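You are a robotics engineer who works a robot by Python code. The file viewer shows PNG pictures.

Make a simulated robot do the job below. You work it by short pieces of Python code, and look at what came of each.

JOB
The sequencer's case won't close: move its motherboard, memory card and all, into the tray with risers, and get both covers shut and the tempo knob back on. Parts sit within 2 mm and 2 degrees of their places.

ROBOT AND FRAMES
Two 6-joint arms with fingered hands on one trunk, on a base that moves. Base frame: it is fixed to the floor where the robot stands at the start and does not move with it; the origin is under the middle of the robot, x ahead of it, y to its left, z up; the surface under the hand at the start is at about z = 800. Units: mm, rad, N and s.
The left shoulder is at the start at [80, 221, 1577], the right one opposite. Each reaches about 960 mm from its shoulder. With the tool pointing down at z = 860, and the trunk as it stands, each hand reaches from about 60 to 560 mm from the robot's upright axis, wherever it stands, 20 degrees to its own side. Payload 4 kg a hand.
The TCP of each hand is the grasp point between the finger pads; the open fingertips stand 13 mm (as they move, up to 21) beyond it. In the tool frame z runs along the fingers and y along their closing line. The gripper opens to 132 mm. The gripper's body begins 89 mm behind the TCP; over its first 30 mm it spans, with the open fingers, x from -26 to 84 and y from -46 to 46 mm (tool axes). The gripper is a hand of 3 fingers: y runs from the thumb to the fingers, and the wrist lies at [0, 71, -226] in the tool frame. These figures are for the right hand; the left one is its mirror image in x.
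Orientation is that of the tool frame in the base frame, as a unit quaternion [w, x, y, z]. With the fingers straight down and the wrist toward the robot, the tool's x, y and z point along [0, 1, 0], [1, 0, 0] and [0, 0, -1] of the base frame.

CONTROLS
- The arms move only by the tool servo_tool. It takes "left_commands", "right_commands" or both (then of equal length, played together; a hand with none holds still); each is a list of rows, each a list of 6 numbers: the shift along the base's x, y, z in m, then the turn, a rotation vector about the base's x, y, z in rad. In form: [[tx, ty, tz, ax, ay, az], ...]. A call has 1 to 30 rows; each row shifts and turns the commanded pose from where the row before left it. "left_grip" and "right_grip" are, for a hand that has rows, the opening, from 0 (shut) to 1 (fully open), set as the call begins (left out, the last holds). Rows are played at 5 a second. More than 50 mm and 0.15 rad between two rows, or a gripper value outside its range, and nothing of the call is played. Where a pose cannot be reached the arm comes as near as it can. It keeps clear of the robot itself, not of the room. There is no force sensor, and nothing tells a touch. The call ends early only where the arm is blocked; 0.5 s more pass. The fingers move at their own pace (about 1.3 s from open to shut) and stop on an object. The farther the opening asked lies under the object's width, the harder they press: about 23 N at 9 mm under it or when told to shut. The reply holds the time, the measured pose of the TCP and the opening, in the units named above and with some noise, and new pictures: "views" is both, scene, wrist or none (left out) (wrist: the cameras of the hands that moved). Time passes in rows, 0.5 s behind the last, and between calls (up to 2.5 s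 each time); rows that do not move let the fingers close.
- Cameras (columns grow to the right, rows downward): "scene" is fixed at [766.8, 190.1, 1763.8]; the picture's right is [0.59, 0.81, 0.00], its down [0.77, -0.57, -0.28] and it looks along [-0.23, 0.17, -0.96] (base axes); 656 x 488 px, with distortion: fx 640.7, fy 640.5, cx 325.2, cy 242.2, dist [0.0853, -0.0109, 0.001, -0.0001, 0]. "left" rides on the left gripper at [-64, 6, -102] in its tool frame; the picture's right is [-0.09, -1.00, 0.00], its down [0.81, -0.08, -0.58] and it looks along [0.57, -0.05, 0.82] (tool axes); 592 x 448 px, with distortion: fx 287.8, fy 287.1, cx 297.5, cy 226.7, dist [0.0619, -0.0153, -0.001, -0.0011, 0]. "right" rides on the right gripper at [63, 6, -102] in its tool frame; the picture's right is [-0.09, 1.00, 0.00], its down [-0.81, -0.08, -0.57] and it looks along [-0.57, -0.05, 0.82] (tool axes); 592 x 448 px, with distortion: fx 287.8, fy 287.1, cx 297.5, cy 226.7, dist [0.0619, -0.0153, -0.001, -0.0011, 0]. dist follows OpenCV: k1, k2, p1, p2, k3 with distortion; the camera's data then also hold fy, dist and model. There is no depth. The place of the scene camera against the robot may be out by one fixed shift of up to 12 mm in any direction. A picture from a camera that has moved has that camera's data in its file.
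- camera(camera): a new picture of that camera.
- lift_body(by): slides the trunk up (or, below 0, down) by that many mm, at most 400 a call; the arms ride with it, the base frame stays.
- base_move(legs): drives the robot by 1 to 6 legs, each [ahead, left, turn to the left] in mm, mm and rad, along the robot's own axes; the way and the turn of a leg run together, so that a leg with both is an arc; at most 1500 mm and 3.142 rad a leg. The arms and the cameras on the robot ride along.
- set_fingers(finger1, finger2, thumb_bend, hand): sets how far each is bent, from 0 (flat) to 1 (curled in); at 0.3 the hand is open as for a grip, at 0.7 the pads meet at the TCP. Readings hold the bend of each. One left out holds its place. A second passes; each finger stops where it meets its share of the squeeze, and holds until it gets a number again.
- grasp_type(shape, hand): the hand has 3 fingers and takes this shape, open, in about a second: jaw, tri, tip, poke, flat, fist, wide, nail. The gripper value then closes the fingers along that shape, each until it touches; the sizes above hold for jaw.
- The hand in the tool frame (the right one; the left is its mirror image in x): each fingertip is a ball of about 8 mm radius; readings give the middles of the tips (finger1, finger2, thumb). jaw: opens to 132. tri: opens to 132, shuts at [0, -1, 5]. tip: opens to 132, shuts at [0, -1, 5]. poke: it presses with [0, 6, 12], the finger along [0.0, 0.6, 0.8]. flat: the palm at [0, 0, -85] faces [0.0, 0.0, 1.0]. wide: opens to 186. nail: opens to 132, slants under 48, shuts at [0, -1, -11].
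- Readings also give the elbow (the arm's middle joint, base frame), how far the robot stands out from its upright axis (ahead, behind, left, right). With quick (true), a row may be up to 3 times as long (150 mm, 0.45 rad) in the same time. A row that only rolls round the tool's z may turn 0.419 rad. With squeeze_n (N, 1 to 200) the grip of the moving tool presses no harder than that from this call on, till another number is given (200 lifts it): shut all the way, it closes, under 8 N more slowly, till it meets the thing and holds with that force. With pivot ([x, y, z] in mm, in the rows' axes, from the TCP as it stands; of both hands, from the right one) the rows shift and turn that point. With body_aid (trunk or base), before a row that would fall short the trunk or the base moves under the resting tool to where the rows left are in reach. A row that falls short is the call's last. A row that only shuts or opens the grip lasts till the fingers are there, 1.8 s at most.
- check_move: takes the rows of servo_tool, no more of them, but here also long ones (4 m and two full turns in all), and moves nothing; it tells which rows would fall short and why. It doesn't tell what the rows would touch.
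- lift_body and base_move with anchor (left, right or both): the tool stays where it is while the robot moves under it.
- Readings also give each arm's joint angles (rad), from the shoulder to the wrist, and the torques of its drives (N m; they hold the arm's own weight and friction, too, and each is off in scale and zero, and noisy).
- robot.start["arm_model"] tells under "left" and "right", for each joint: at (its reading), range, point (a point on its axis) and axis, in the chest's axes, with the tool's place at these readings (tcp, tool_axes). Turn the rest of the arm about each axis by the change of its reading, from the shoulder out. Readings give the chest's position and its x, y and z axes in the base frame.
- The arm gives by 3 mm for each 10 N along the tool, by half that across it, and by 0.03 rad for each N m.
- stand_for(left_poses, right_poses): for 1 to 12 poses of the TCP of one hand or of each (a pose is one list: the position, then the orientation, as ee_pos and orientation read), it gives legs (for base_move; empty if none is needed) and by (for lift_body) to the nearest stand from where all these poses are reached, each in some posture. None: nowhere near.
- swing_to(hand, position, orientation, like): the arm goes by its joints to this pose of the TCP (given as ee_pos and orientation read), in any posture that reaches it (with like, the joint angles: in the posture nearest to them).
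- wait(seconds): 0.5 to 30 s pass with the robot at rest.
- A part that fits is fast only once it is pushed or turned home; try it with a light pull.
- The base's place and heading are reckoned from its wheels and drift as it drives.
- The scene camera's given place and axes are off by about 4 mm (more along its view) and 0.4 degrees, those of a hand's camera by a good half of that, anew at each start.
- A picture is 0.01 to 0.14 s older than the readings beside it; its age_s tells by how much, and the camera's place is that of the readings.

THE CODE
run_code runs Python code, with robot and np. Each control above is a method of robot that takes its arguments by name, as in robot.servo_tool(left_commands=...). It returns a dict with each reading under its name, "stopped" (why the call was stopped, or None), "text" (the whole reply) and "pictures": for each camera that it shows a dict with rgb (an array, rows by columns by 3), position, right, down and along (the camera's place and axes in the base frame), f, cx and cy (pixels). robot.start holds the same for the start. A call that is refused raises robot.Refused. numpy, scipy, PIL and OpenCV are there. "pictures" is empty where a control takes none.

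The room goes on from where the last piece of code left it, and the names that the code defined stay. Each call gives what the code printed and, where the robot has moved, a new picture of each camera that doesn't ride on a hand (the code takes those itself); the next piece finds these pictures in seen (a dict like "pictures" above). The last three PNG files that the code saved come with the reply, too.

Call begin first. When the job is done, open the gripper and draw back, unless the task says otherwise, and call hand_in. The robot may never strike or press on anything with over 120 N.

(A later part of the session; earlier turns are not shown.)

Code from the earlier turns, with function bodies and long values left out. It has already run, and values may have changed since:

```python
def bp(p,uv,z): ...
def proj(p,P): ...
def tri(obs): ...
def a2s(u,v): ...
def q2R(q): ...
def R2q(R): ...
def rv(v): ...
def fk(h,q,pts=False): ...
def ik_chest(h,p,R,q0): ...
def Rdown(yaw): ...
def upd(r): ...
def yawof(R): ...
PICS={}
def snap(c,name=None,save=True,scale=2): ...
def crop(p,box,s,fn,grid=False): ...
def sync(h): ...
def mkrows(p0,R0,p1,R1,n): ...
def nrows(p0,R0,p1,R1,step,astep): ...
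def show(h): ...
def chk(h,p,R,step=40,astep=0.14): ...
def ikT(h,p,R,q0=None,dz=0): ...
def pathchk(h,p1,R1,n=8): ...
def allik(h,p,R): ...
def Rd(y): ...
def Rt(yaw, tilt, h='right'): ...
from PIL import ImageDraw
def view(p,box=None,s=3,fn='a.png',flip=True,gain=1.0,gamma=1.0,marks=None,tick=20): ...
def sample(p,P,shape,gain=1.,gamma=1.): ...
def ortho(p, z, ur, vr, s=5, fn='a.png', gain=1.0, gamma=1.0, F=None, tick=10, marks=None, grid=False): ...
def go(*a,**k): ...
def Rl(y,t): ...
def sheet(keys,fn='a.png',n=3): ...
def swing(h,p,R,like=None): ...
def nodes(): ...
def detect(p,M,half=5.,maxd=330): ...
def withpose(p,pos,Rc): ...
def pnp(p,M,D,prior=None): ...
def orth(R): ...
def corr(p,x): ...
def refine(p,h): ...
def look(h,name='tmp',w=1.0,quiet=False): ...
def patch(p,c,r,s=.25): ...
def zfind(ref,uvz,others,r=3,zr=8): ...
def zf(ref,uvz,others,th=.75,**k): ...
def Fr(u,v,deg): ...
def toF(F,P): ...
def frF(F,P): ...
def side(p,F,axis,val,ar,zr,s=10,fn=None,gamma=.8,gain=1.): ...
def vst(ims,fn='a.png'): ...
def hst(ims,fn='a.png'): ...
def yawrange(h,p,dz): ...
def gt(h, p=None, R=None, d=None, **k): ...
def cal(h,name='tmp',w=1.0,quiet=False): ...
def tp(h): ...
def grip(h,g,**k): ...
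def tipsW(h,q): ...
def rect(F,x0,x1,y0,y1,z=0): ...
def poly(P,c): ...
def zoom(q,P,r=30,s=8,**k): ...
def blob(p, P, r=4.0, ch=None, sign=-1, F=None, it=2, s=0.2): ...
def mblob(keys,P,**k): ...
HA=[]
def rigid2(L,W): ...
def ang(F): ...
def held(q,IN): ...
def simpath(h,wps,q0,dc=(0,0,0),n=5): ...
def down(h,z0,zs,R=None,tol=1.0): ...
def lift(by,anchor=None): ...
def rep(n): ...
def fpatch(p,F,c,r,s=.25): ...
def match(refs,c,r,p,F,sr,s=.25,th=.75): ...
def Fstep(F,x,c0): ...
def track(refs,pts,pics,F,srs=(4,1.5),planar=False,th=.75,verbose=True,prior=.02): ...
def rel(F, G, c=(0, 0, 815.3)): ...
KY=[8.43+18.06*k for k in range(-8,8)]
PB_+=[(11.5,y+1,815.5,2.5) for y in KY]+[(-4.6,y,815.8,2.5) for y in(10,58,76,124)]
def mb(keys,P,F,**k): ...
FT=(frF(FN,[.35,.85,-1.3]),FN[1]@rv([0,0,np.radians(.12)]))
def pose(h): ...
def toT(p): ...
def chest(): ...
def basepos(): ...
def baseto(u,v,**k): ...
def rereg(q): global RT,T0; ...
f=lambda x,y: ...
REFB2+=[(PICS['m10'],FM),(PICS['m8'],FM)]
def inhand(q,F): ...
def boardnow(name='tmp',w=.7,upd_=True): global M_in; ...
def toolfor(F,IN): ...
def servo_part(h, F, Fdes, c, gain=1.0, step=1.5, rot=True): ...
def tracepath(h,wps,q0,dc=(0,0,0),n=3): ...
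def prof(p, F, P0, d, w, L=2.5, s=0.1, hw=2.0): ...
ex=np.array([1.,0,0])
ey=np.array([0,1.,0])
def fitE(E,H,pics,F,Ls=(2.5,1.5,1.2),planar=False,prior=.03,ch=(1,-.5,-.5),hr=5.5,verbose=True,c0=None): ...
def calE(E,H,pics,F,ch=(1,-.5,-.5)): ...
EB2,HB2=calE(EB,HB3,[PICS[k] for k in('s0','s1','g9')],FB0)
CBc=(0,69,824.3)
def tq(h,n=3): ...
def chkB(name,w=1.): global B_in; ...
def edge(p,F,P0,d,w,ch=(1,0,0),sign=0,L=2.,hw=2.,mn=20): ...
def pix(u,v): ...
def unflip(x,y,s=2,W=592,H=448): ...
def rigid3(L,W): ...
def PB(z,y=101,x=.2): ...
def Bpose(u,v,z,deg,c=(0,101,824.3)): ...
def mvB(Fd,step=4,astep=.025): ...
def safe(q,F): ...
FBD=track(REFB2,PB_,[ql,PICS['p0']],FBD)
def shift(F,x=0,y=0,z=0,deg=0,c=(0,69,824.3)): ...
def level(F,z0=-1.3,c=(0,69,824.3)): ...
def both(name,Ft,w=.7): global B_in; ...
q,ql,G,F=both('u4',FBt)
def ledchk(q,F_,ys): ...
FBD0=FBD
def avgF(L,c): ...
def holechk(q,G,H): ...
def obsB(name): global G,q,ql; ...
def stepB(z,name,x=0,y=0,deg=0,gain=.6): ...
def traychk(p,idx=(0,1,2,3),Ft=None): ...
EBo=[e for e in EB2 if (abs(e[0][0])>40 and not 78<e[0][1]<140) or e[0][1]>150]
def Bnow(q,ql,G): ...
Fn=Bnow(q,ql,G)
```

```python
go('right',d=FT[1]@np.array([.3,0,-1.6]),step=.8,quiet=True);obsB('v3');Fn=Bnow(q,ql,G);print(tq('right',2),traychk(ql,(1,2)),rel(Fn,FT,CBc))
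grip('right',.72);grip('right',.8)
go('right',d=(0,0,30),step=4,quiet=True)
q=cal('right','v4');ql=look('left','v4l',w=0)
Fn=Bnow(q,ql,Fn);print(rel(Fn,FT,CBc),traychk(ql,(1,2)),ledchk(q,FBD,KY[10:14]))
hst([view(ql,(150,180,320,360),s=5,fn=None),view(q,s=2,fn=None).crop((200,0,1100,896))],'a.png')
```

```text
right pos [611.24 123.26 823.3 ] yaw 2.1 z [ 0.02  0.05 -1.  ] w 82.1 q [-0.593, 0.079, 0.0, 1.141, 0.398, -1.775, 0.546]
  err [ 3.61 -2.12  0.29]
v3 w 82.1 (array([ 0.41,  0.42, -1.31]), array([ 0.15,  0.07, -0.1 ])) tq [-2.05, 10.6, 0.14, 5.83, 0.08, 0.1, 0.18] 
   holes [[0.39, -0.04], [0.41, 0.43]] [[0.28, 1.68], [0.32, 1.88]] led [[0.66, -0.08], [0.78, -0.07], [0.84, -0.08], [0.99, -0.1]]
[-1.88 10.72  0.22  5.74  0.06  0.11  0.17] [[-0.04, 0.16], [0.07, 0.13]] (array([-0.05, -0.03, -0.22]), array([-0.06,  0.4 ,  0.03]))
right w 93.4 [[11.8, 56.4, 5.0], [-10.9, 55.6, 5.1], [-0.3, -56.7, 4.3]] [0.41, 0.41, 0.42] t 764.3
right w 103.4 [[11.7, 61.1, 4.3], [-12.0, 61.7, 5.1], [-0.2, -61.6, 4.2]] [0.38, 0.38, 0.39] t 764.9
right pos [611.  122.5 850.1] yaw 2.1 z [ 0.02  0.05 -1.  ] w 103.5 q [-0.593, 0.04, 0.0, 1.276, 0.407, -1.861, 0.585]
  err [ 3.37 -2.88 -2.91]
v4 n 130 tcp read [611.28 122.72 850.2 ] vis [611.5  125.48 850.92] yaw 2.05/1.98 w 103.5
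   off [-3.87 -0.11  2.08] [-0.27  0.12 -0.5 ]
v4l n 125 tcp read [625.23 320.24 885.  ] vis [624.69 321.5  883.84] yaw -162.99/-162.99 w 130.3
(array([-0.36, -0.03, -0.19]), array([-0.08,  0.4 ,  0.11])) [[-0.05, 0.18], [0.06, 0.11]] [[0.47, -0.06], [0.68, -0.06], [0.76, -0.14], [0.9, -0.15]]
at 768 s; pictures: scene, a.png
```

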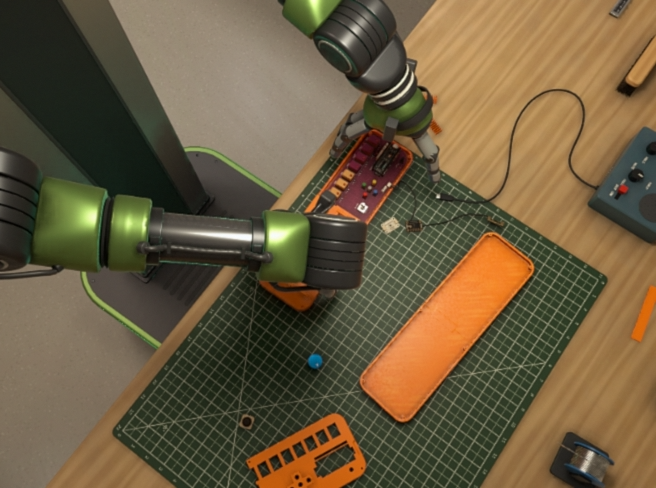

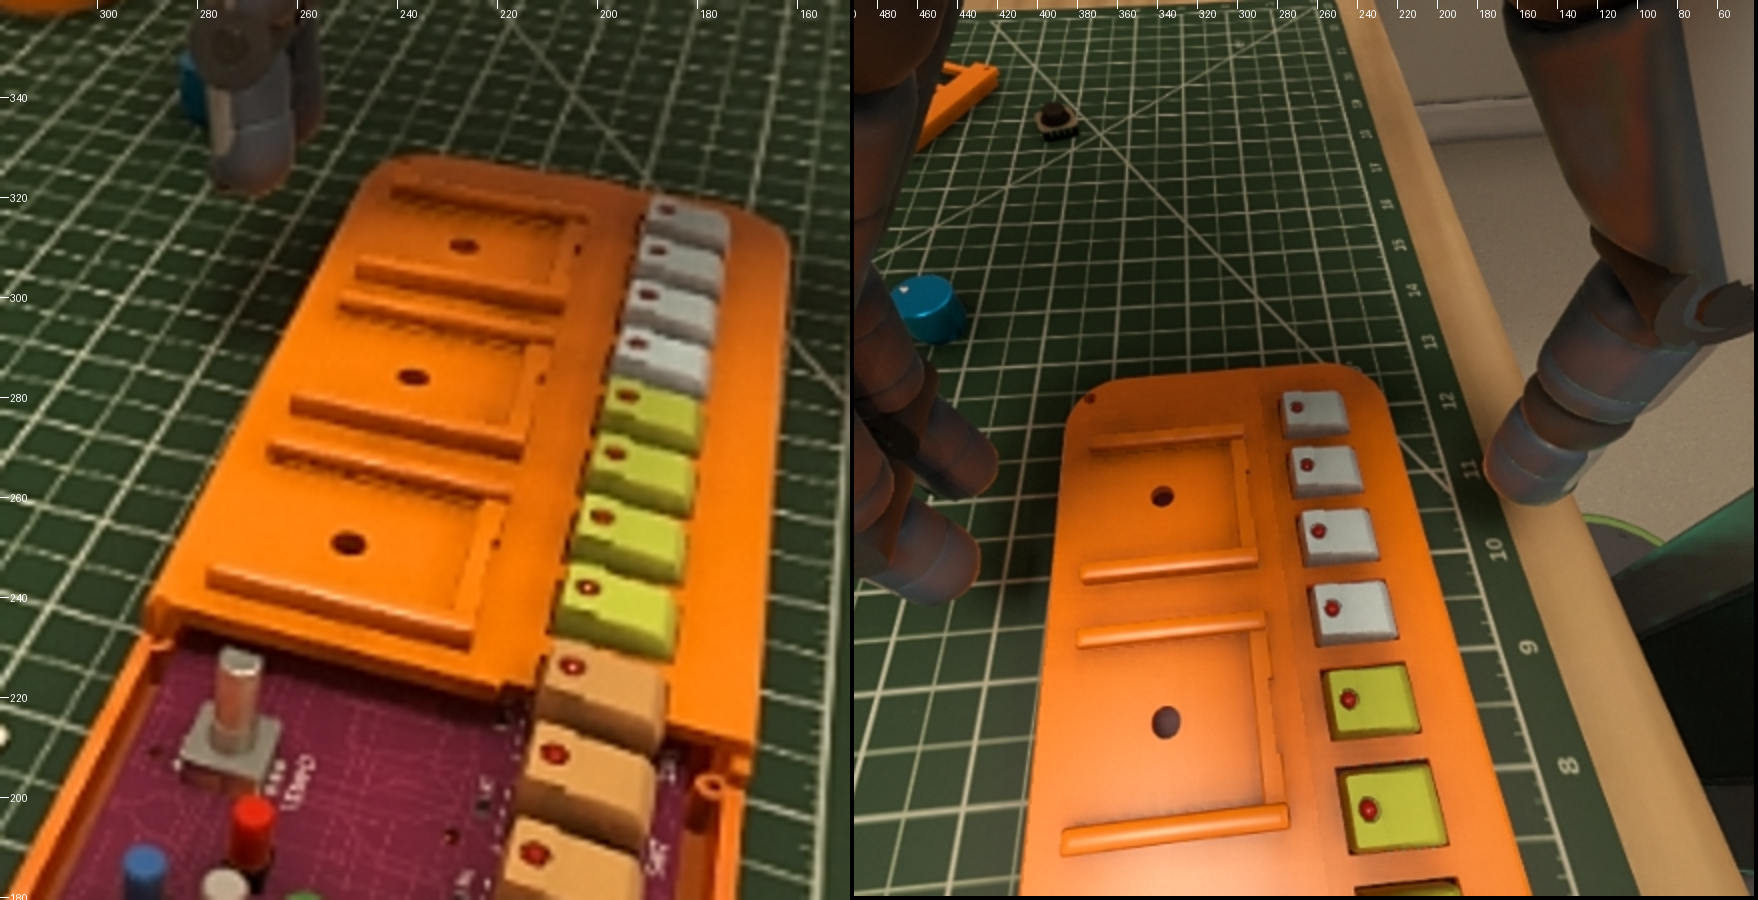

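```python
FBseat=Fn
go('left',(628,430,890),Rl(197,10),step=15)
go('right',d=(0,0,15),step=8,quiet=True)
go('right',(700,60,885),Rd(70),step=12,astep=.1)
go('right',(760,-150,900),Rd(160),step=20,astep=.12)
q=cal('right','w0')
gt('right',(790,-95,880),Rd(160),step=15)
q=cal('right','w1')
gt('right',(800,-60,885),Rd(130),step=15)
q=cal('right','w2')
sheet(['w0','w1','w2'],'a.png')
```

```text
Traceback (most recent call last):
  File "code145", line 3, in <module>
    go('left',(628,430,890),Rl(197,10),step=15)
    ~~^^^^^^^^^^^^^^^^^^^^^^^^^^^^^^^^^^^^^^^^^
  File "code14", line 6, in go
    with contextlib.redirect_stdout(b): ok=_go(*a,**k)
                                           ~~~^^^^^^^^
  File "code9", line 12, in go
    if not t.startswith('every row'): raise Exception(t)
                                      ^^^^^^^^^^^^^^^^^^
Exception: left hand would fall short: row 4, 5, 6, 7, 8 (row 4: joint 6 at its end (1 is at the shoulder); short by 17.0 mm and 0.017 rad; another posture of the arm reaches the last pose; with body_aid the robot looks for a place from which the rows are in reach)
left fingertips at the last pose, as now bent (base frame): [[404.0, 567.0, 882.0], [417.0, 547.0, 886.0], [532.0, 642.0, 885.0]]
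at 768 s; pictures: scene
```

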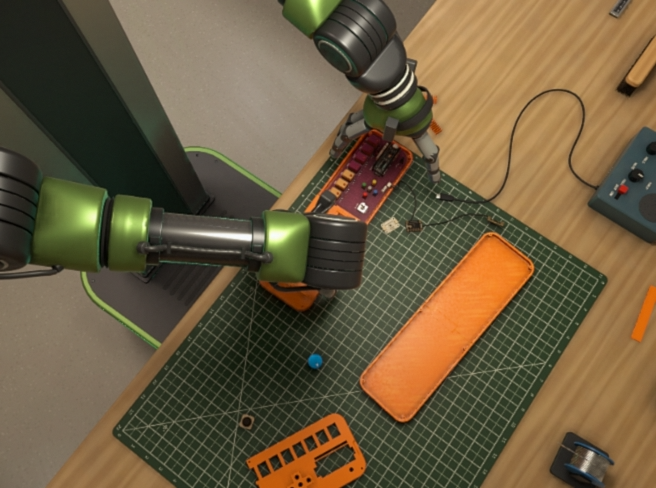

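```python
print(pathchk('left',(595,420,890),Rl(218,10)))
go('left',(595,420,890),Rl(218,10),step=15)
go('right',d=(0,0,15),step=8,quiet=True)
go('right',(700,60,885),Rd(70),step=12,astep=.1)
go('right',(760,-150,900),Rd(160),step=20,astep=.12)
q=cal('right','w0')
gt('right',(790,-95,880),Rd(160),step=15)
q=cal('right','w1')
gt('right',(800,-60,885),Rd(130),step=15)
q=cal('right','w2')
sheet(['w0','w1','w2'],'a.png')
```

```text
(True, np.float64(0.17419299549248546), array([ 0.4 , -0.51,  0.  ,  1.84, -0.03, -0.62, -2.83]), np.float64(3.193285615286451e-14))
Traceback (most recent call last):
  File "code146", line 3, in <module>
    go('left',(595,420,890),Rl(218,10),step=15)
    ~~^^^^^^^^^^^^^^^^^^^^^^^^^^^^^^^^^^^^^^^^^
  File "code14", line 6, in go
    with contextlib.redirect_stdout(b): ok=_go(*a,**k)
                                           ~~~^^^^^^^^
  File "code9", line 12, in go
    if not t.startswith('every row'): raise Exception(t)
                                      ^^^^^^^^^^^^^^^^^^
Exception: left hand would fall short: row 6, 7 (row 6: the arm would meet the robot's body; short by 4.0 mm and 0.017 rad; no clear posture reaches the last pose from here; it does with the base 71.0 mm ahead and 71.0 to the left; it does with the tool turned by [0.209, -0.14, 0.052] rad about the base axes; with body_aid the robot looks for a place from which the rows are in reach)
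left fingertips at the last pose, as now bent (base frame): [[392.0, 526.0, 882.0], [411.0, 512.0, 886.0], [485.0, 642.0, 885.0]]
at 768 s; pictures: scene
```

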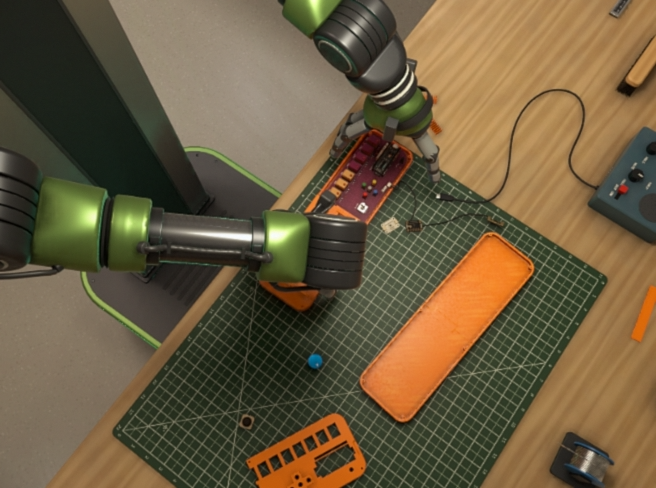

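```python
go('right',d=(0,0,15),step=8,quiet=True)
go('right',(700,60,885),Rd(70),step=12,astep=.1)
go('right',(760,-150,900),Rd(160),step=20,astep=.12)
q=cal('right','w0')
gt('right',(790,-95,880),Rd(160),step=15)
q=cal('right','w1')
gt('right',(790,-60,885),Rd(130),step=15)
q=cal('right','w2')
sheet(['w0','w1','w2'],'a.png')
```

```text
right pos [611.69 123.01 865.2 ] yaw 2.1 z [ 0.02  0.05 -1.  ] w 103.5 q [-0.593, 0.026, 0.0, 1.337, 0.414, -1.906, 0.606]
  err [ 4.06 -2.36 -2.81]
Traceback (most recent call last):
  File "code147", line 3, in <module>
    go('right',(700,60,885),Rd(70),step=12,astep=.1)
    ~~^^^^^^^^^^^^^^^^^^^^^^^^^^^^^^^^^^^^^^^^^^^^^^
  File "code14", line 6, in go
    with contextlib.redirect_stdout(b): ok=_go(*a,**k)
                                           ~~~^^^^^^^^
  File "code9", line 12, in go
    if not t.startswith('every row'): raise Exception(t)
                                      ^^^^^^^^^^^^^^^^^^
Exception: right hand would fall short: row 4, 5, 6, 7 (row 4: joint 5 at its end (1 is at the shoulder); short by 7.0 mm and 0.087 rad; another posture of the arm reaches the last pose; with body_aid the robot looks for a place from which the rows are in reach)
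right fingertips at the last pose, as now bent (base frame): [[645.0, 331.0, 878.0], [669.0, 331.0, 878.0], [653.0, 208.0, 879.0]]
at 769 s; pictures: scene
```

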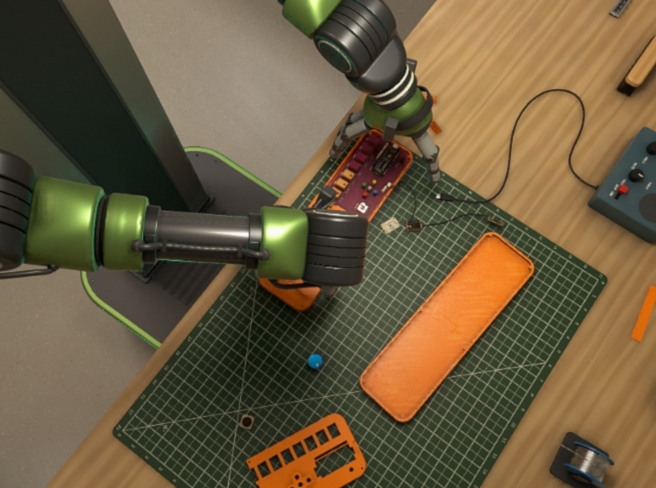

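```python
go('right',(715,120,860),Rd(2),step=15,astep=.1)
go('right',(720,115,862),Rd(110),step=12,astep=.12)
go('right',(760,-150,900),Rd(160),step=20,astep=.12)
q=cal('right','w0')
gt('right',(790,-95,880),Rd(160),step=15)
q=cal('right','w1')
gt('right',(790,-60,885),Rd(130),step=15)
q=cal('right','w2')
sheet(['w0','w1','w2'],'a.png')
```

```text
right pos [720.12 118.72 858.7 ] yaw 2.4 z [-0.    0.01 -1.  ] w 103.5 q [-0.461, 0.344, 0.0, 0.888, 0.304, -1.864, 0.443]
  err [ 5.12 -1.28 -1.3 ]
right pos [723.8  113.45 859.4 ] yaw 110.5 z [-0.01 -0.   -1.  ] w 103.5 q [-0.682, 0.204, 0.0, 1.094, -0.642, -1.587, -1.126]
  err [ 3.8  -1.55 -2.6 ]
right pos [ 763.58 -151.82  895.9 ] yaw 160.0 z [ 0. -0. -1.] w 103.5 q [0.098, -0.136, 0.0, 1.593, -0.26, -0.792, -2.74]
  err [ 3.58 -1.82 -4.1 ]
w0 n 239 tcp read [ 763.84 -151.69  895.9 ] vis [ 763.68 -150.36  895.95] yaw 160.18/160.13 w 103.5
   off [-3.68  0.36  4.05] [ 0.26  0.19 -0.13]
right pos [790.09 -94.78 879.2 ] yaw 160.2 z [-0.  0. -1.] w 103.5 q [-0.065, -0.051, 0.0, 1.461, -0.394, -0.805, -2.508]
  err [ 3.78 -0.14 -4.85]
w1 n 238 tcp read [789.97 -94.85 879.2 ] vis [789.15 -93.42 879.85] yaw 160.18/160.16 w 103.5
   off [-2.83 -1.22  4.21] [ 0.21  0.02 -0.29]
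right pos [790.77 -63.72 886.6 ] yaw 129.9 z [-0.01 -0.01 -1.  ] w 103.5 q [-0.222, 0.037, 0.0, 1.381, -0.688, -1.175, -1.82]
  err [ 3.61 -2.5  -2.61]
w2 n 261 tcp read [790.71 -63.59 886.5 ] vis [790.16 -62.23 885.44] yaw 130.19/130.09 w 103.5
   off [-2.99  1.01  3.77] [ 0.61 -0.2  -0.38]
at 785 s; pictures: scene, a.png
```

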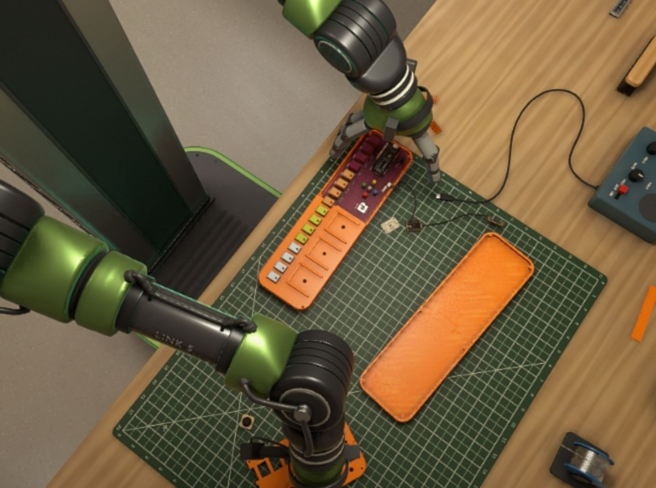

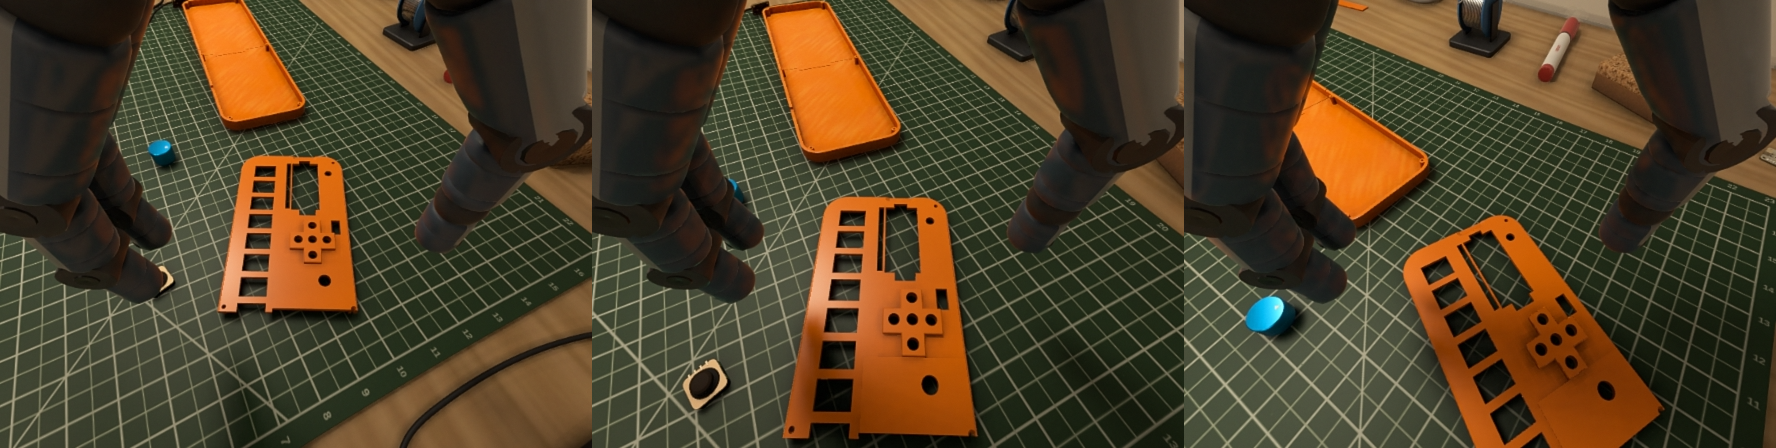

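```python
def uf1(x,y): return np.array([591-x,447-y],float)
cl={'shaft':[(325,280),(930-592,384),(1606-1184,390)],'reset':[(328,173),(930-592,220),(1510-1184,237)],'dc':[(314,239),(912-592,319),(1556-1184,340)],'k':[(223,306),(791-592,430),None],'c':[(331,160),(933-592,201),(1505-1184,220)]}
WA={}
for k,v in cl.items():
    ob=[(PICS[n],uf1(*a)) for n,a in zip(('w0','w1','w2'),v) if a];X,e=tri(ob)
    X,e=mblob([n for n,a in zip(('w0','w1','w2'),v) if a],X,r={'shaft':7,'reset':5.5,'dc':5,'k':2.6,'c':2.4}[k],it=3);WA[k]=X;print(k,X,e)
Fp,res=rigid2([(-24.9,-32.3),HA[0][:2],HA[1][:2]],[WA['shaft'][:2],WA['c'][:2],WA['k'][:2]]);print(Fp[0],ang(Fp),res)
FA0=(Fp[0]+[0,0,-13.35],Fp[1])
for k in WA: print(k,toF(FA0,WA[k]))
vst([ortho(PICS[k],824.3,(-50,50),(-162,-5),s=9,fn=None,F=FA0,tick=5) for k in('w0','w1')],'a.png')
```

```text
shaft [ 790.87 -142.94  811.84] [array([0., 0.]), array([-0.1,  0.1]), array([ 0. , -0.1])]
reset [841.69 -54.62 811.09] [array([ 0., -0.]), array([0., 0.]), array([-0.,  0.])]
dc [ 797.39 -111.35  814.22] [array([ 0., -0.]), array([-0.,  0.]), array([-0., -0.])]
k [ 723.27 -131.08  810.85] [array([0.1, 0. ]), array([-0.1, -0. ])]
c [848.75 -47.54 819.24] [array([ 1.3, -2.4]), array([0.6, 2.4]), array([-1.9,  1.2])]
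[ 753.56 -162.31    0.  ] 154.56493707835108 2.176888467460799
shaft [-25.38 -33.52 825.19]
reset [ -33.34 -135.11  824.44]
dc [-17.69 -64.85 827.57]
k [ 40.76 -15.19 824.2 ]
c [ -36.67 -144.53  832.59]
at 785 s; pictures: a.png
```

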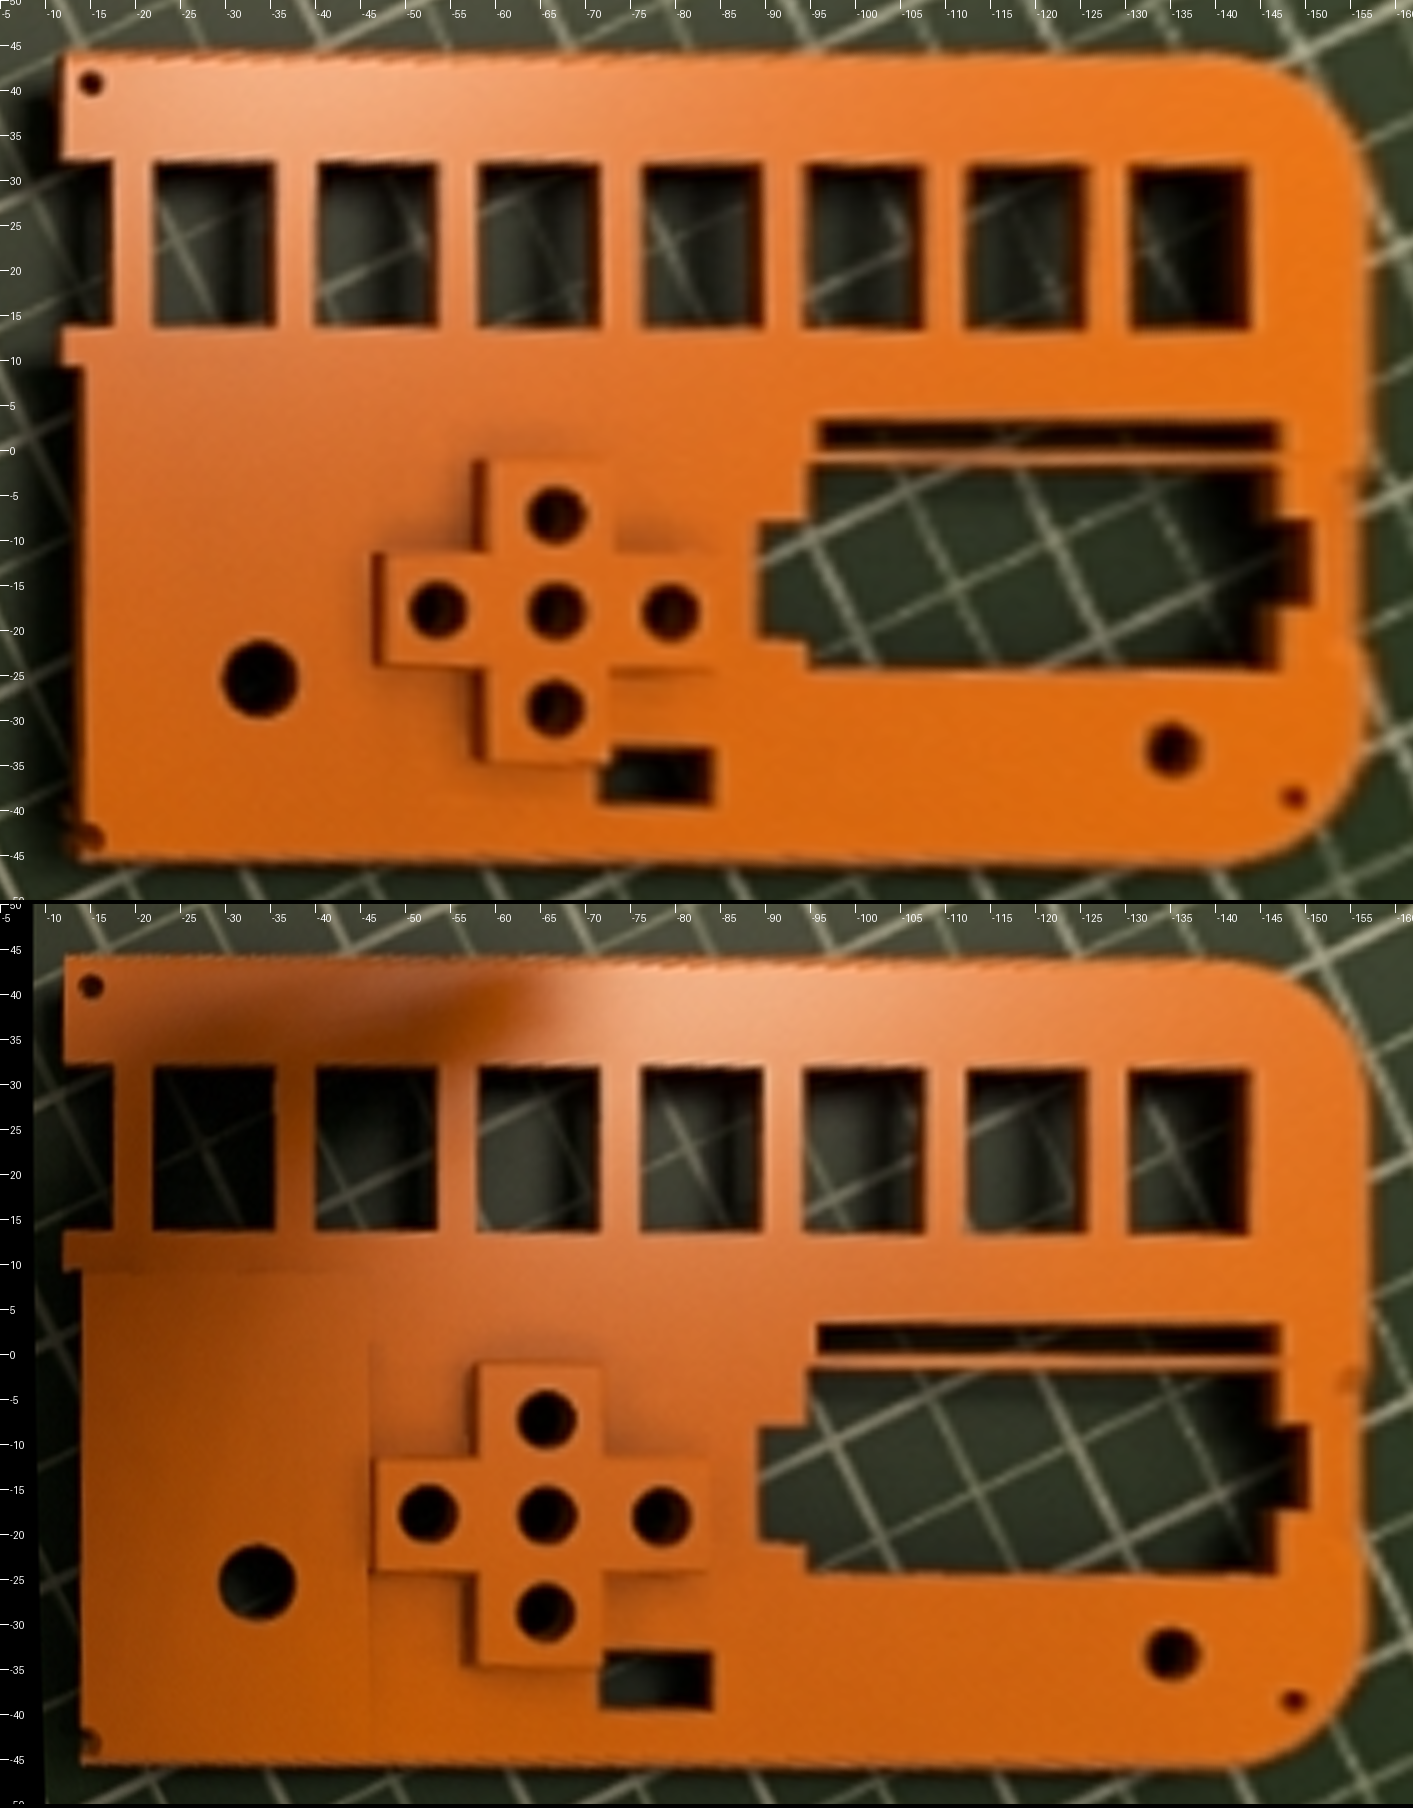

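```python
FA0=shift(FA0,-.85,-1.2,0,0,c=(0,-80,824.3))
pk=[PICS[k] for k in('w0','w1','w2')]
def mkEA():
    E=[]
    for y in KY[:7]:
        E+=[((14.4,y,824.3),ex,ey,-1),((32.8,y,824.3),ex,ey,1),((24,y-6.9,824.3),ey,ex,-1),((24,y+6.9,824.3),ey,ex,1),((44.85,y,824.3),ex,ey,-1),((-44.85,y,824.3),ex,ey,1)]
    return E
EA=mkEA()
FA0=fitE(EA,[],pk,FA0,planar=True);print(FA0[0],ang(FA0))
EA+=[((x,-155.5,824.3),ey,ex,1) for x in(25,15,5,-25)]
for y in(-102,-115,-128,-140): EA+=[((-23.6,y,824.3),ex,ey,-1)]
HAm=[]
for P,r in[((-24.6,-32.3,825.1),6.5),((-32.4,-133.9,824.4),5),((-17,-63.6,827.6),4.9),((-17,-50.6,827.6),4.9),((-17,-76.4,827.6),4.9),((-6.2,-63.6,827.6),4.9),((-27.8,-63.6,827.6),4.9),((41.6,-13.9,824.3),2.5)]:
    X,e=mblob(['w0','w1','w2'] if P[0]<40 else ['w0','w1'],np.array(P),r=r,F=FA0,it=3);HAm.append(np.r_[toF(FA0,X),r]);print(np.round(HAm[-1],2),np.abs(e).max())
EA2,HA2=calE(EA,HAm,pk[:2],FA0)
print([np.round(e[0],2).tolist() for e in EA2])
```

```text
fit edges 120 holes 0 inl 107 med 0.22
[ 754.59 -161.68  -13.35] 154.39747260077925
[-24.63 -32.58 825.2    6.5 ] 0.1
[ -32.29 -134.19  824.44    5.  ] 0.0
[-16.85 -63.88 827.57   4.9 ] 0.0
[-16.75 -50.97 827.52   4.9 ] 0.1
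[-16.97 -76.38 827.49   4.9 ] 0.0
[ -6.42 -63.78 827.61   4.9 ] 0.0
[-27.46 -63.79 827.51   4.9 ] 0.0
[ 41.46 -14.06 824.2    2.5 ] 0.1
[[14.52, -136.05, 824.3], [32.34, -136.05, 824.3], [24.0, -142.61, 824.3], [24.0, -129.33, 824.3], [44.99, -136.05, 824.3], [-45.02, -136.05, 824.3], [14.35, -117.99, 824.3], [32.45, -117.99, 824.3], [24.0, -124.42, 824.3], [24.0, -111.25, 824.3], [45.05, -117.99, 824.3], [-44.98, -117.99, 824.3], [14.43, -99.93, 824.3], [32.45, -99.93, 824.3], [24.0, -106.39, 824.3], [24.0, -93.26, 824.3], [45.05, -99.93, 824.3], [-44.97, -99.93, 824.3], [14.46, -81.87, 824.3], [32.51, -81.87, 824.3], [24.0, -88.41, 824.3], [24.0, -75.17, 824.3], [45.1, -81.87, 824.3], [-44.89, -81.87, 824.3], [14.36, -63.81, 824.3], [32.53, -63.81, 824.3], [24.0, -70.35, 824.3], [24.0, -56.95, 824.3], [45.09, -63.81, 824.3], [-44.95, -63.81, 824.3], [14.51, -45.75, 824.3], [32.55, -45.75, 824.3], [24.0, -52.34, 824.3], [24.0, -38.99, 824.3], [45.11, -45.75, 824.3], [-44.87, -45.75, 824.3], [14.4, -27.69, 824.3], [32.59, -27.69, 824.3], [24.0, -34.37, 824.3], [24.0, -20.95, 824.3], [45.1, -27.69, 824.3], [-44.9, -27.69, 824.3], [25.0, -156.08, 824.3], [15.0, -156.17, 824.3], [5.0, -156.24, 824.3], [-25.0, -156.04, 824.3], [-23.5, -102.0, 824.3], [-23.48, -115.0, 824.3], [-23.45, -128.0, 824.3], [-23.28, -140.0, 824.3]]
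at 785 s; pictures: none, as the robot has not moved
```

```python
ql=look('left','w3l')
PA_=[p for p in PB_ if p[1]<-22]
FBD2=track(REFB2,PA_,[ql,PICS['v4l']],FBD,planar=True);print(len(PA_),rel(FBD2,FT,(0,-80,815.3)))
print([np.round(p,1).tolist() for p in PA_])
for p,F_ in REFB2[4:]: print(toF(F_,p['position']))
ims=[ortho(p,z,(-45,10),(-158,-20),s=9,fn=None,F=F_,tick=5) for (p,F_),z in ((REFB2[4],834.5),(REFB2[5],834.5),(REFB2[6],830))]
vst(ims,'a.png')
```

```text
w3l n 123 tcp read [625.45 319.96 885.  ] vis [624.86 321.23 883.84] yaw -162.94/-162.99 w 130.3
track n [15, 16] inl 29 med 0.14
20 (array([-0.06,  0.09, -0.11]), array([0.04, 0.08, 0.12]))
[[18.1, -136.0, 829.8, 2.6], [18.1, -118.0, 829.8, 2.6], [18.1, -99.9, 829.8, 2.6], [18.2, -81.9, 829.8, 2.6], [18.2, -63.8, 829.8, 2.6], [18.2, -45.7, 829.8, 2.6], [18.3, -27.7, 829.8, 2.6], [8.4, -34.3, 815.3, 2.5], [8.4, -123.8, 815.3, 2.5], [-35.3, -34.3, 815.3, 2.5], [-35.3, -123.8, 815.3, 2.5], [-29.7, -124.0, 815.3, 3.0], [-14.5, -33.0, 815.3, 3.0], [11.5, -135.0, 815.5, 2.5], [11.5, -117.0, 815.5, 2.5], [11.5, -98.9, 815.5, 2.5], [11.5, -80.9, 815.5, 2.5], [11.5, -62.8, 815.5, 2.5], [11.5, -44.7, 815.5, 2.5], [11.5, -26.7, 815.5, 2.5]]
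[ -20.94 -127.5   985.78]
[   9.63 -133.54  980.63]
[ 23.46 -64.75 947.34]
[ 24.13 -61.67 935.45]
[ 27.17 -82.48 935.75]
[ 28.5  -83.87 956.08]
at 786 s; pictures: scene, a.png
```

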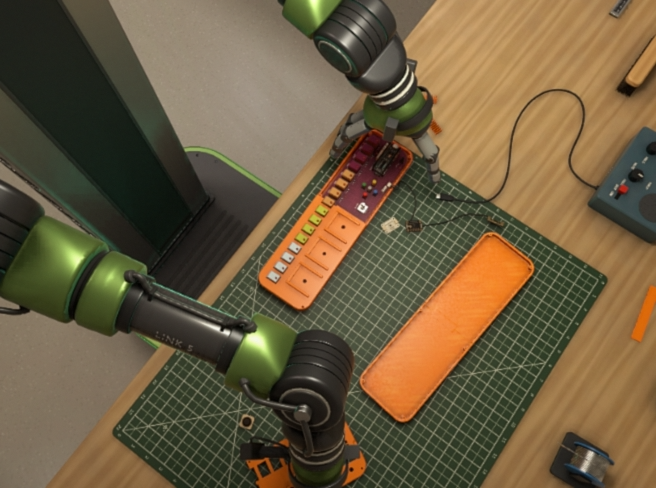

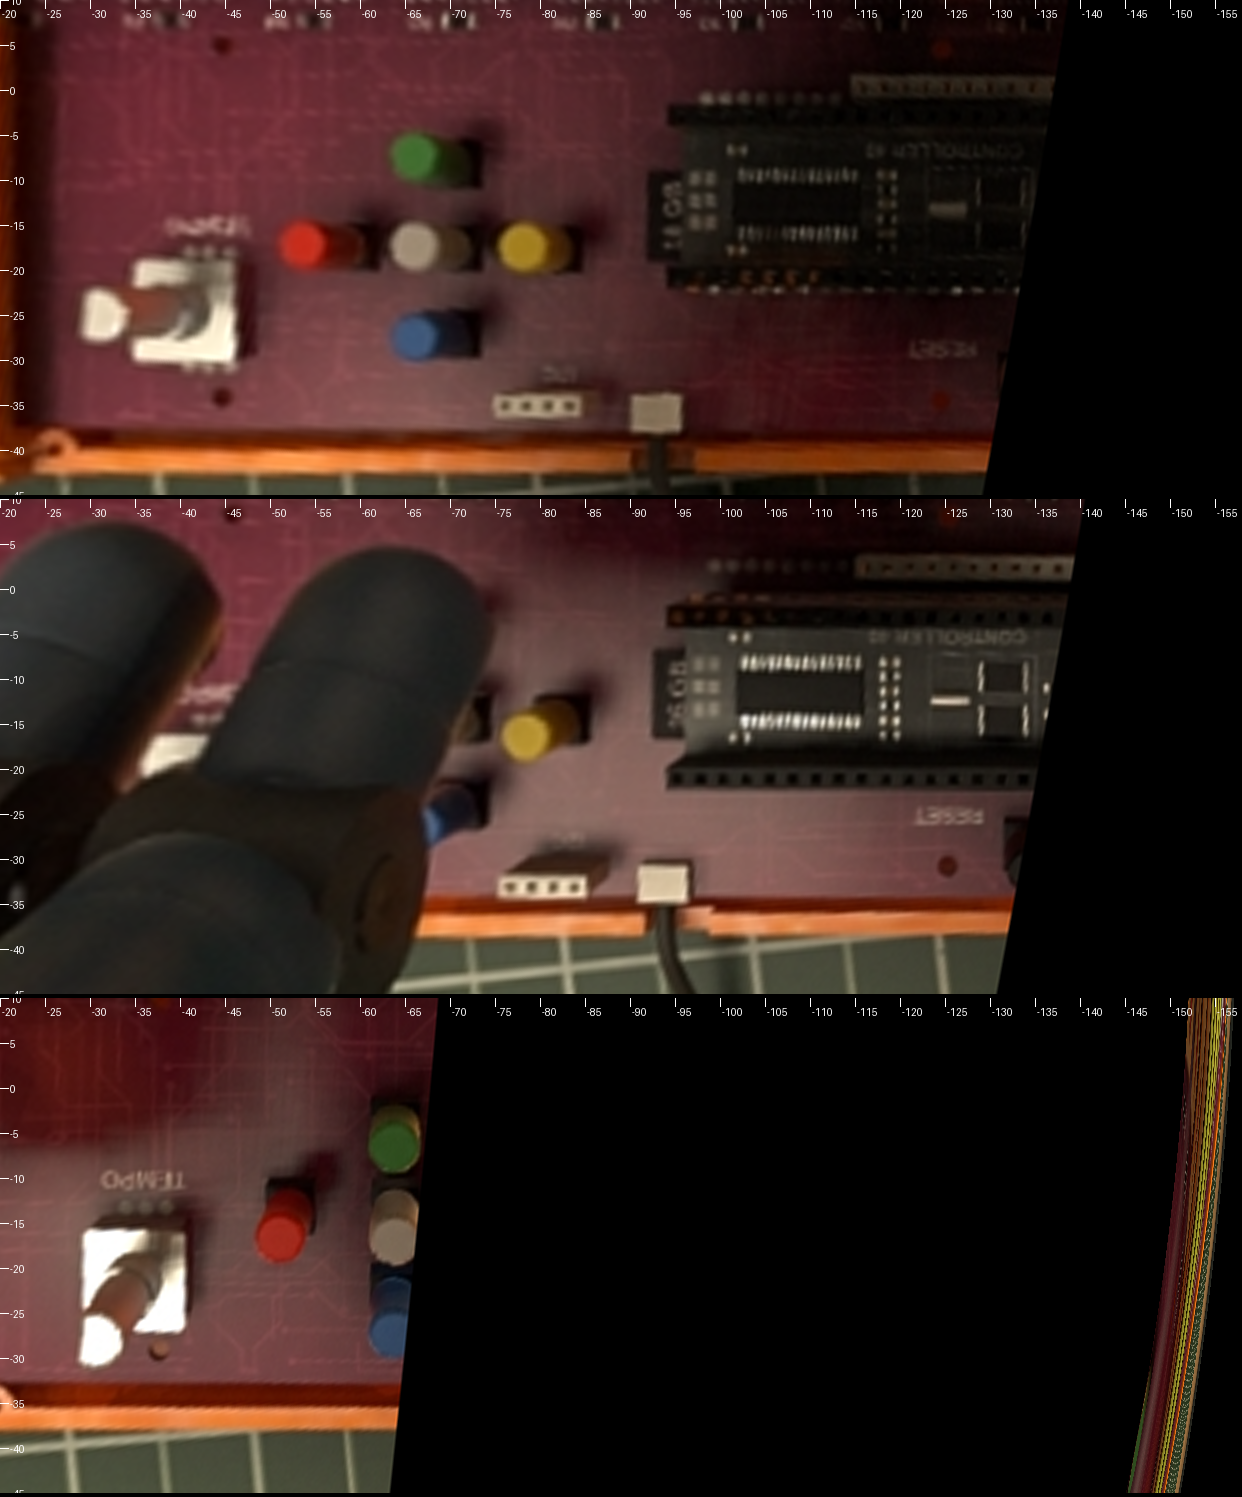

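```python
SRC=REFB2+[(PICS['p0'],FBD0),(PICS['u0l'],FBD0),(PICS['w3l'],FBD2)]
def triF(P,r,ch,sign,src=SRC,tol=1.5):
    ob=[]
    for p,F_ in src:
        b=blob(p,P,r=r,F=F_,ch=ch,sign=sign,it=3)
        if b is not None and np.linalg.norm(b[:2]-np.array(P[:2]))<tol:
            c=toF(F_,p['position']);ob.append((c,(b-c)/np.linalg.norm(b-c),b))
    if len(ob)<2: return None,ob
    A=sum(np.eye(3)-np.outer(d,d) for c,d,_ in ob);bb=sum((np.eye(3)-np.outer(d,d))@c for c,d,_ in ob)
    return np.linalg.solve(A,bb),[np.round(o[2][:2],1).tolist() for o in ob]
for nm,P,ch in[('white',(-16.9,-63.7,829),(0,.5,.5)),('red',(-16.8,-51,829),(1,-.5,0)),('yellow',(-17,-76.3,829),(0,1,0)),('green',(-6.4,-63.7,829),(0,1,0)),('blue',(-27.4,-63.7,829),(0,0,1))]:
    print(nm,*triF(P,4.2,ch,1))
def overlay(p,F_,z,ur=(-45,10),vr=(-158,-20),s=9):
    im=ortho(p,z,ur,vr,s=s,fn=None,F=F_,tick=5,gamma=.7);dr=ImageDraw.Draw(im)
    m=lambda x,y:((vr[1]-y)*s,(ur[1]-x)*s)
    pw=[(-.7,-93.4),(-.7,-146),(-7.1,-146),(-7.1,-149.4),(-16.6,-149.4),(-16.6,-146),(-23.5,-146),(-23.5,-93.4),(-20.3,-93.4),(-20.3,-88),(-7.1,-88),(-7.1,-93.4),(-.7,-93.4)]
    dr.line([m(*a) for a in pw],fill='cyan')
    for h_,r in zip(HA2[:7],(4.2,3.1,3.3,3.3,3.3,3.3,3.3)):
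        x,y=m(h_[0],h_[1]);dr.ellipse([x-r*s,y-r*s,x+r*s,y+r*s],outline='cyan')
    return im
vst([overlay(PICS['p0'],FBD0,837),overlay(PICS['w3l'],FBD2,837),overlay(PICS['p0'],FBD0,829)],'a.png')
```

```text
white [-17.28 -63.9  828.71] [[-17.4, -63.6], [-17.3, -63.6], [-17.2, -63.8], [-17.2, -63.8], [-17.3, -63.8], [-17.3, -64.0], [-17.3, -63.9], [-17.1, -64.2], [-17.2, -64.2], [-17.2, -64.1]]
red [-17.08 -50.99 828.49] [[-17.3, -50.5], [-17.2, -50.7], [-17.0, -50.9], [-16.9, -50.5], [-17.1, -51.0], [-17.0, -51.0], [-17.0, -51.0], [-17.0, -51.2], [-16.9, -51.2], [-16.7, -51.7], [-17.0, -51.4], [-16.9, -51.3]]
yellow [-17.5  -76.36 828.6 ] [[-17.6, -76.0], [-17.5, -76.1], [-17.4, -76.3], [-17.3, -76.0], [-17.4, -76.3], [-17.9, -76.6], [-17.5, -76.4], [-17.4, -76.4], [-17.3, -76.5], [-17.3, -76.7], [-17.3, -76.7]]
green [ -6.9  -63.67 828.74] [[-7.1, -63.5], [-7.0, -63.7], [-6.9, -63.7], [-6.8, -63.6], [-6.9, -63.7], [-6.8, -63.1], [-6.9, -63.3], [-6.6, -64.3], [-6.9, -64.0], [-6.9, -64.1]]
blue [-27.95 -63.7  828.8 ] [[-28.0, -63.6], [-28.0, -63.4], [-27.8, -63.6], [-28.0, -63.6], [-28.0, -63.6], [-27.9, -63.7], [-28.0, -63.9], [-27.9, -63.9], [-27.8, -63.9], [-27.8, -63.9]]
at 786 s; pictures: a.png
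```

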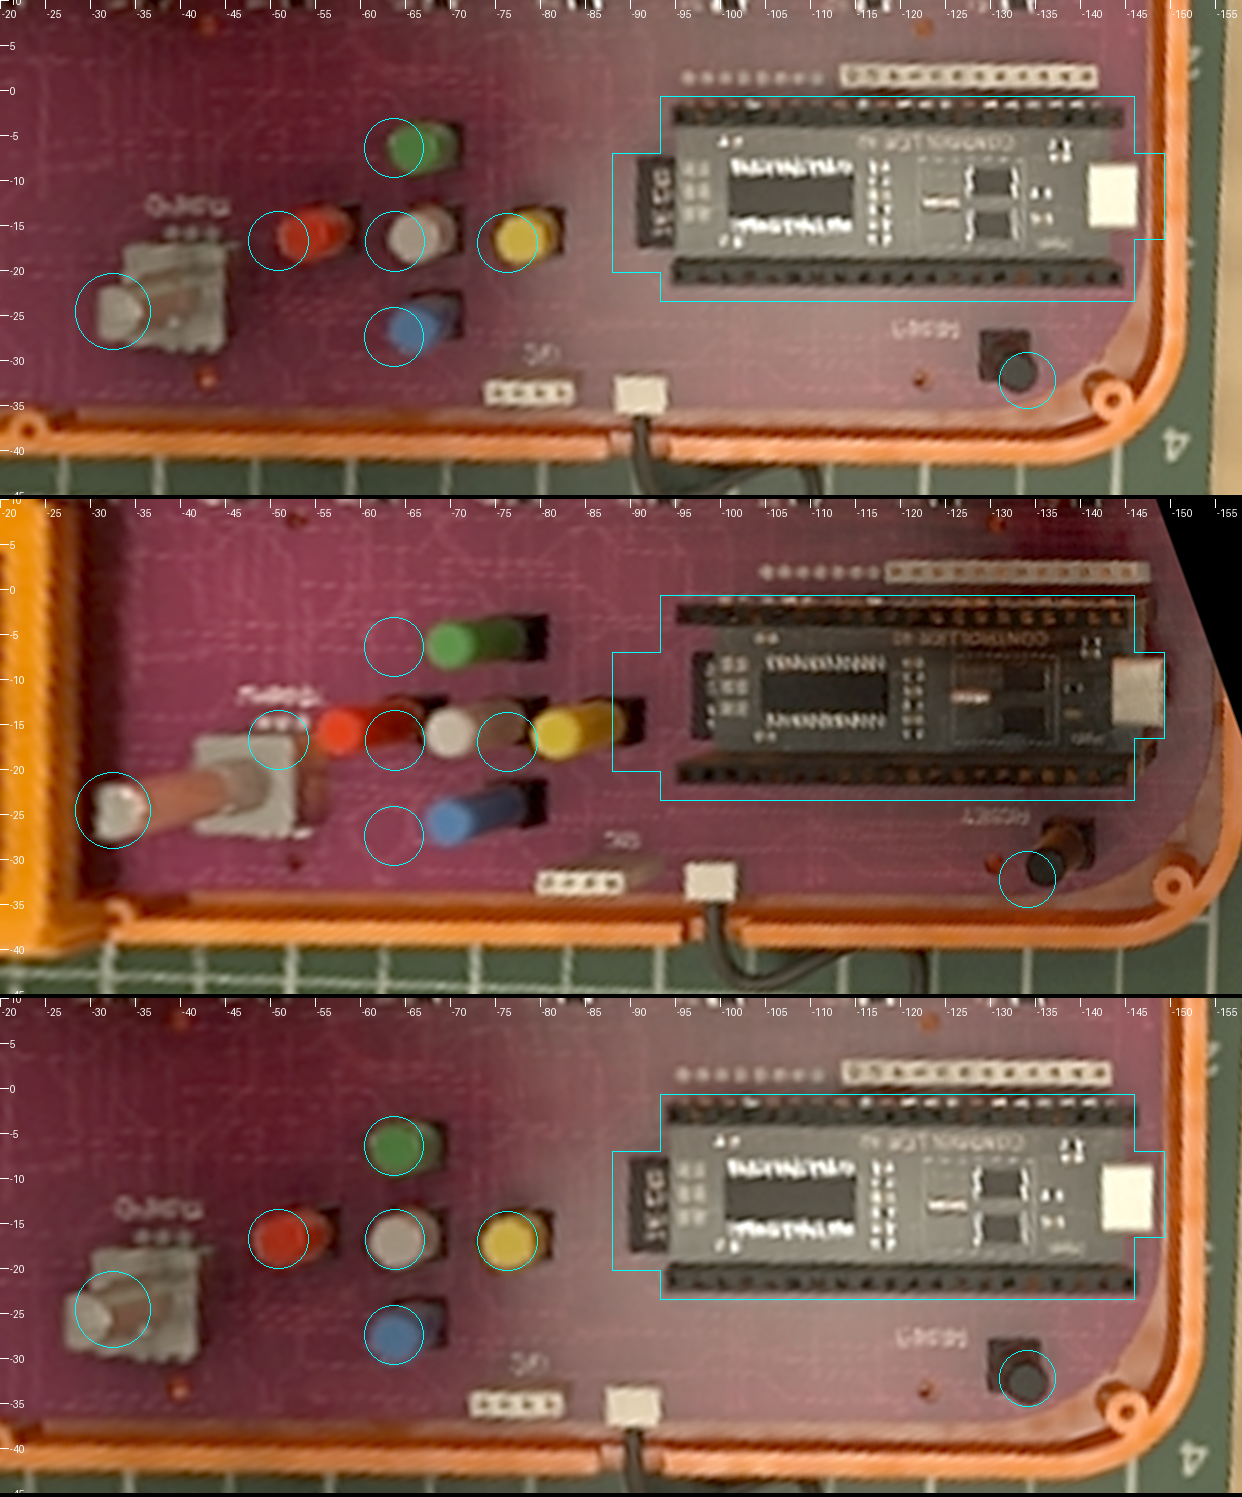

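```python
gt('right',(780,-150,900),Rd(154.4),step=20,quiet=True)
baseto(286.6,215)
q=look('right','tmp');rereg(q)
q=cal('right','y0')
FOld=Fr(838,194,-6)
im=ortho(q,816.2,(770,890),(20,110),s=6,fn=None)
print(rel(fitE(EA2,HA2,[q],FA0),FA0,(0,-80,824.3)))
hst([im,view(q,s=2,fn=None)],'a.png')
```

```text
right pos [ 780.81 -150.81  899.2 ] yaw 154.6 z [ 0.  0. -1.] w 103.5 q [0.079, -0.086, 0.0, 1.553, -0.342, -0.834, -2.594]
  err [ 3.8  -1.82 -4.57]
base (array([288.29, 215.15]), np.float64(0.03490177942240258)) [625.89 420.59 885.1 ] [778.13 -49.08 899.4 ]
tmp n 274 tcp read [778.16 -48.98 899.4 ] vis [778.67 -48.67 898.8 ] yaw 154.34/154.28 w 103.5
rereg -0.05396026630712085 [ 0.51  0.31 -0.6 ]
y0 n 274 tcp read [778.67 -48.67 899.4 ] vis [778.67 -48.68 898.8 ] yaw 154.28/154.28 w 103.5
   off [-0.03 -0.09  0.6 ] [-0.02 -0.04  0.  ]
fit edges 41 holes 6 inl 51 med 0.09
(array([0.09, 0.02, 0.09]), array([-0.1 , -0.21,  0.04]))
at 793 s; pictures: scene, a.png
```

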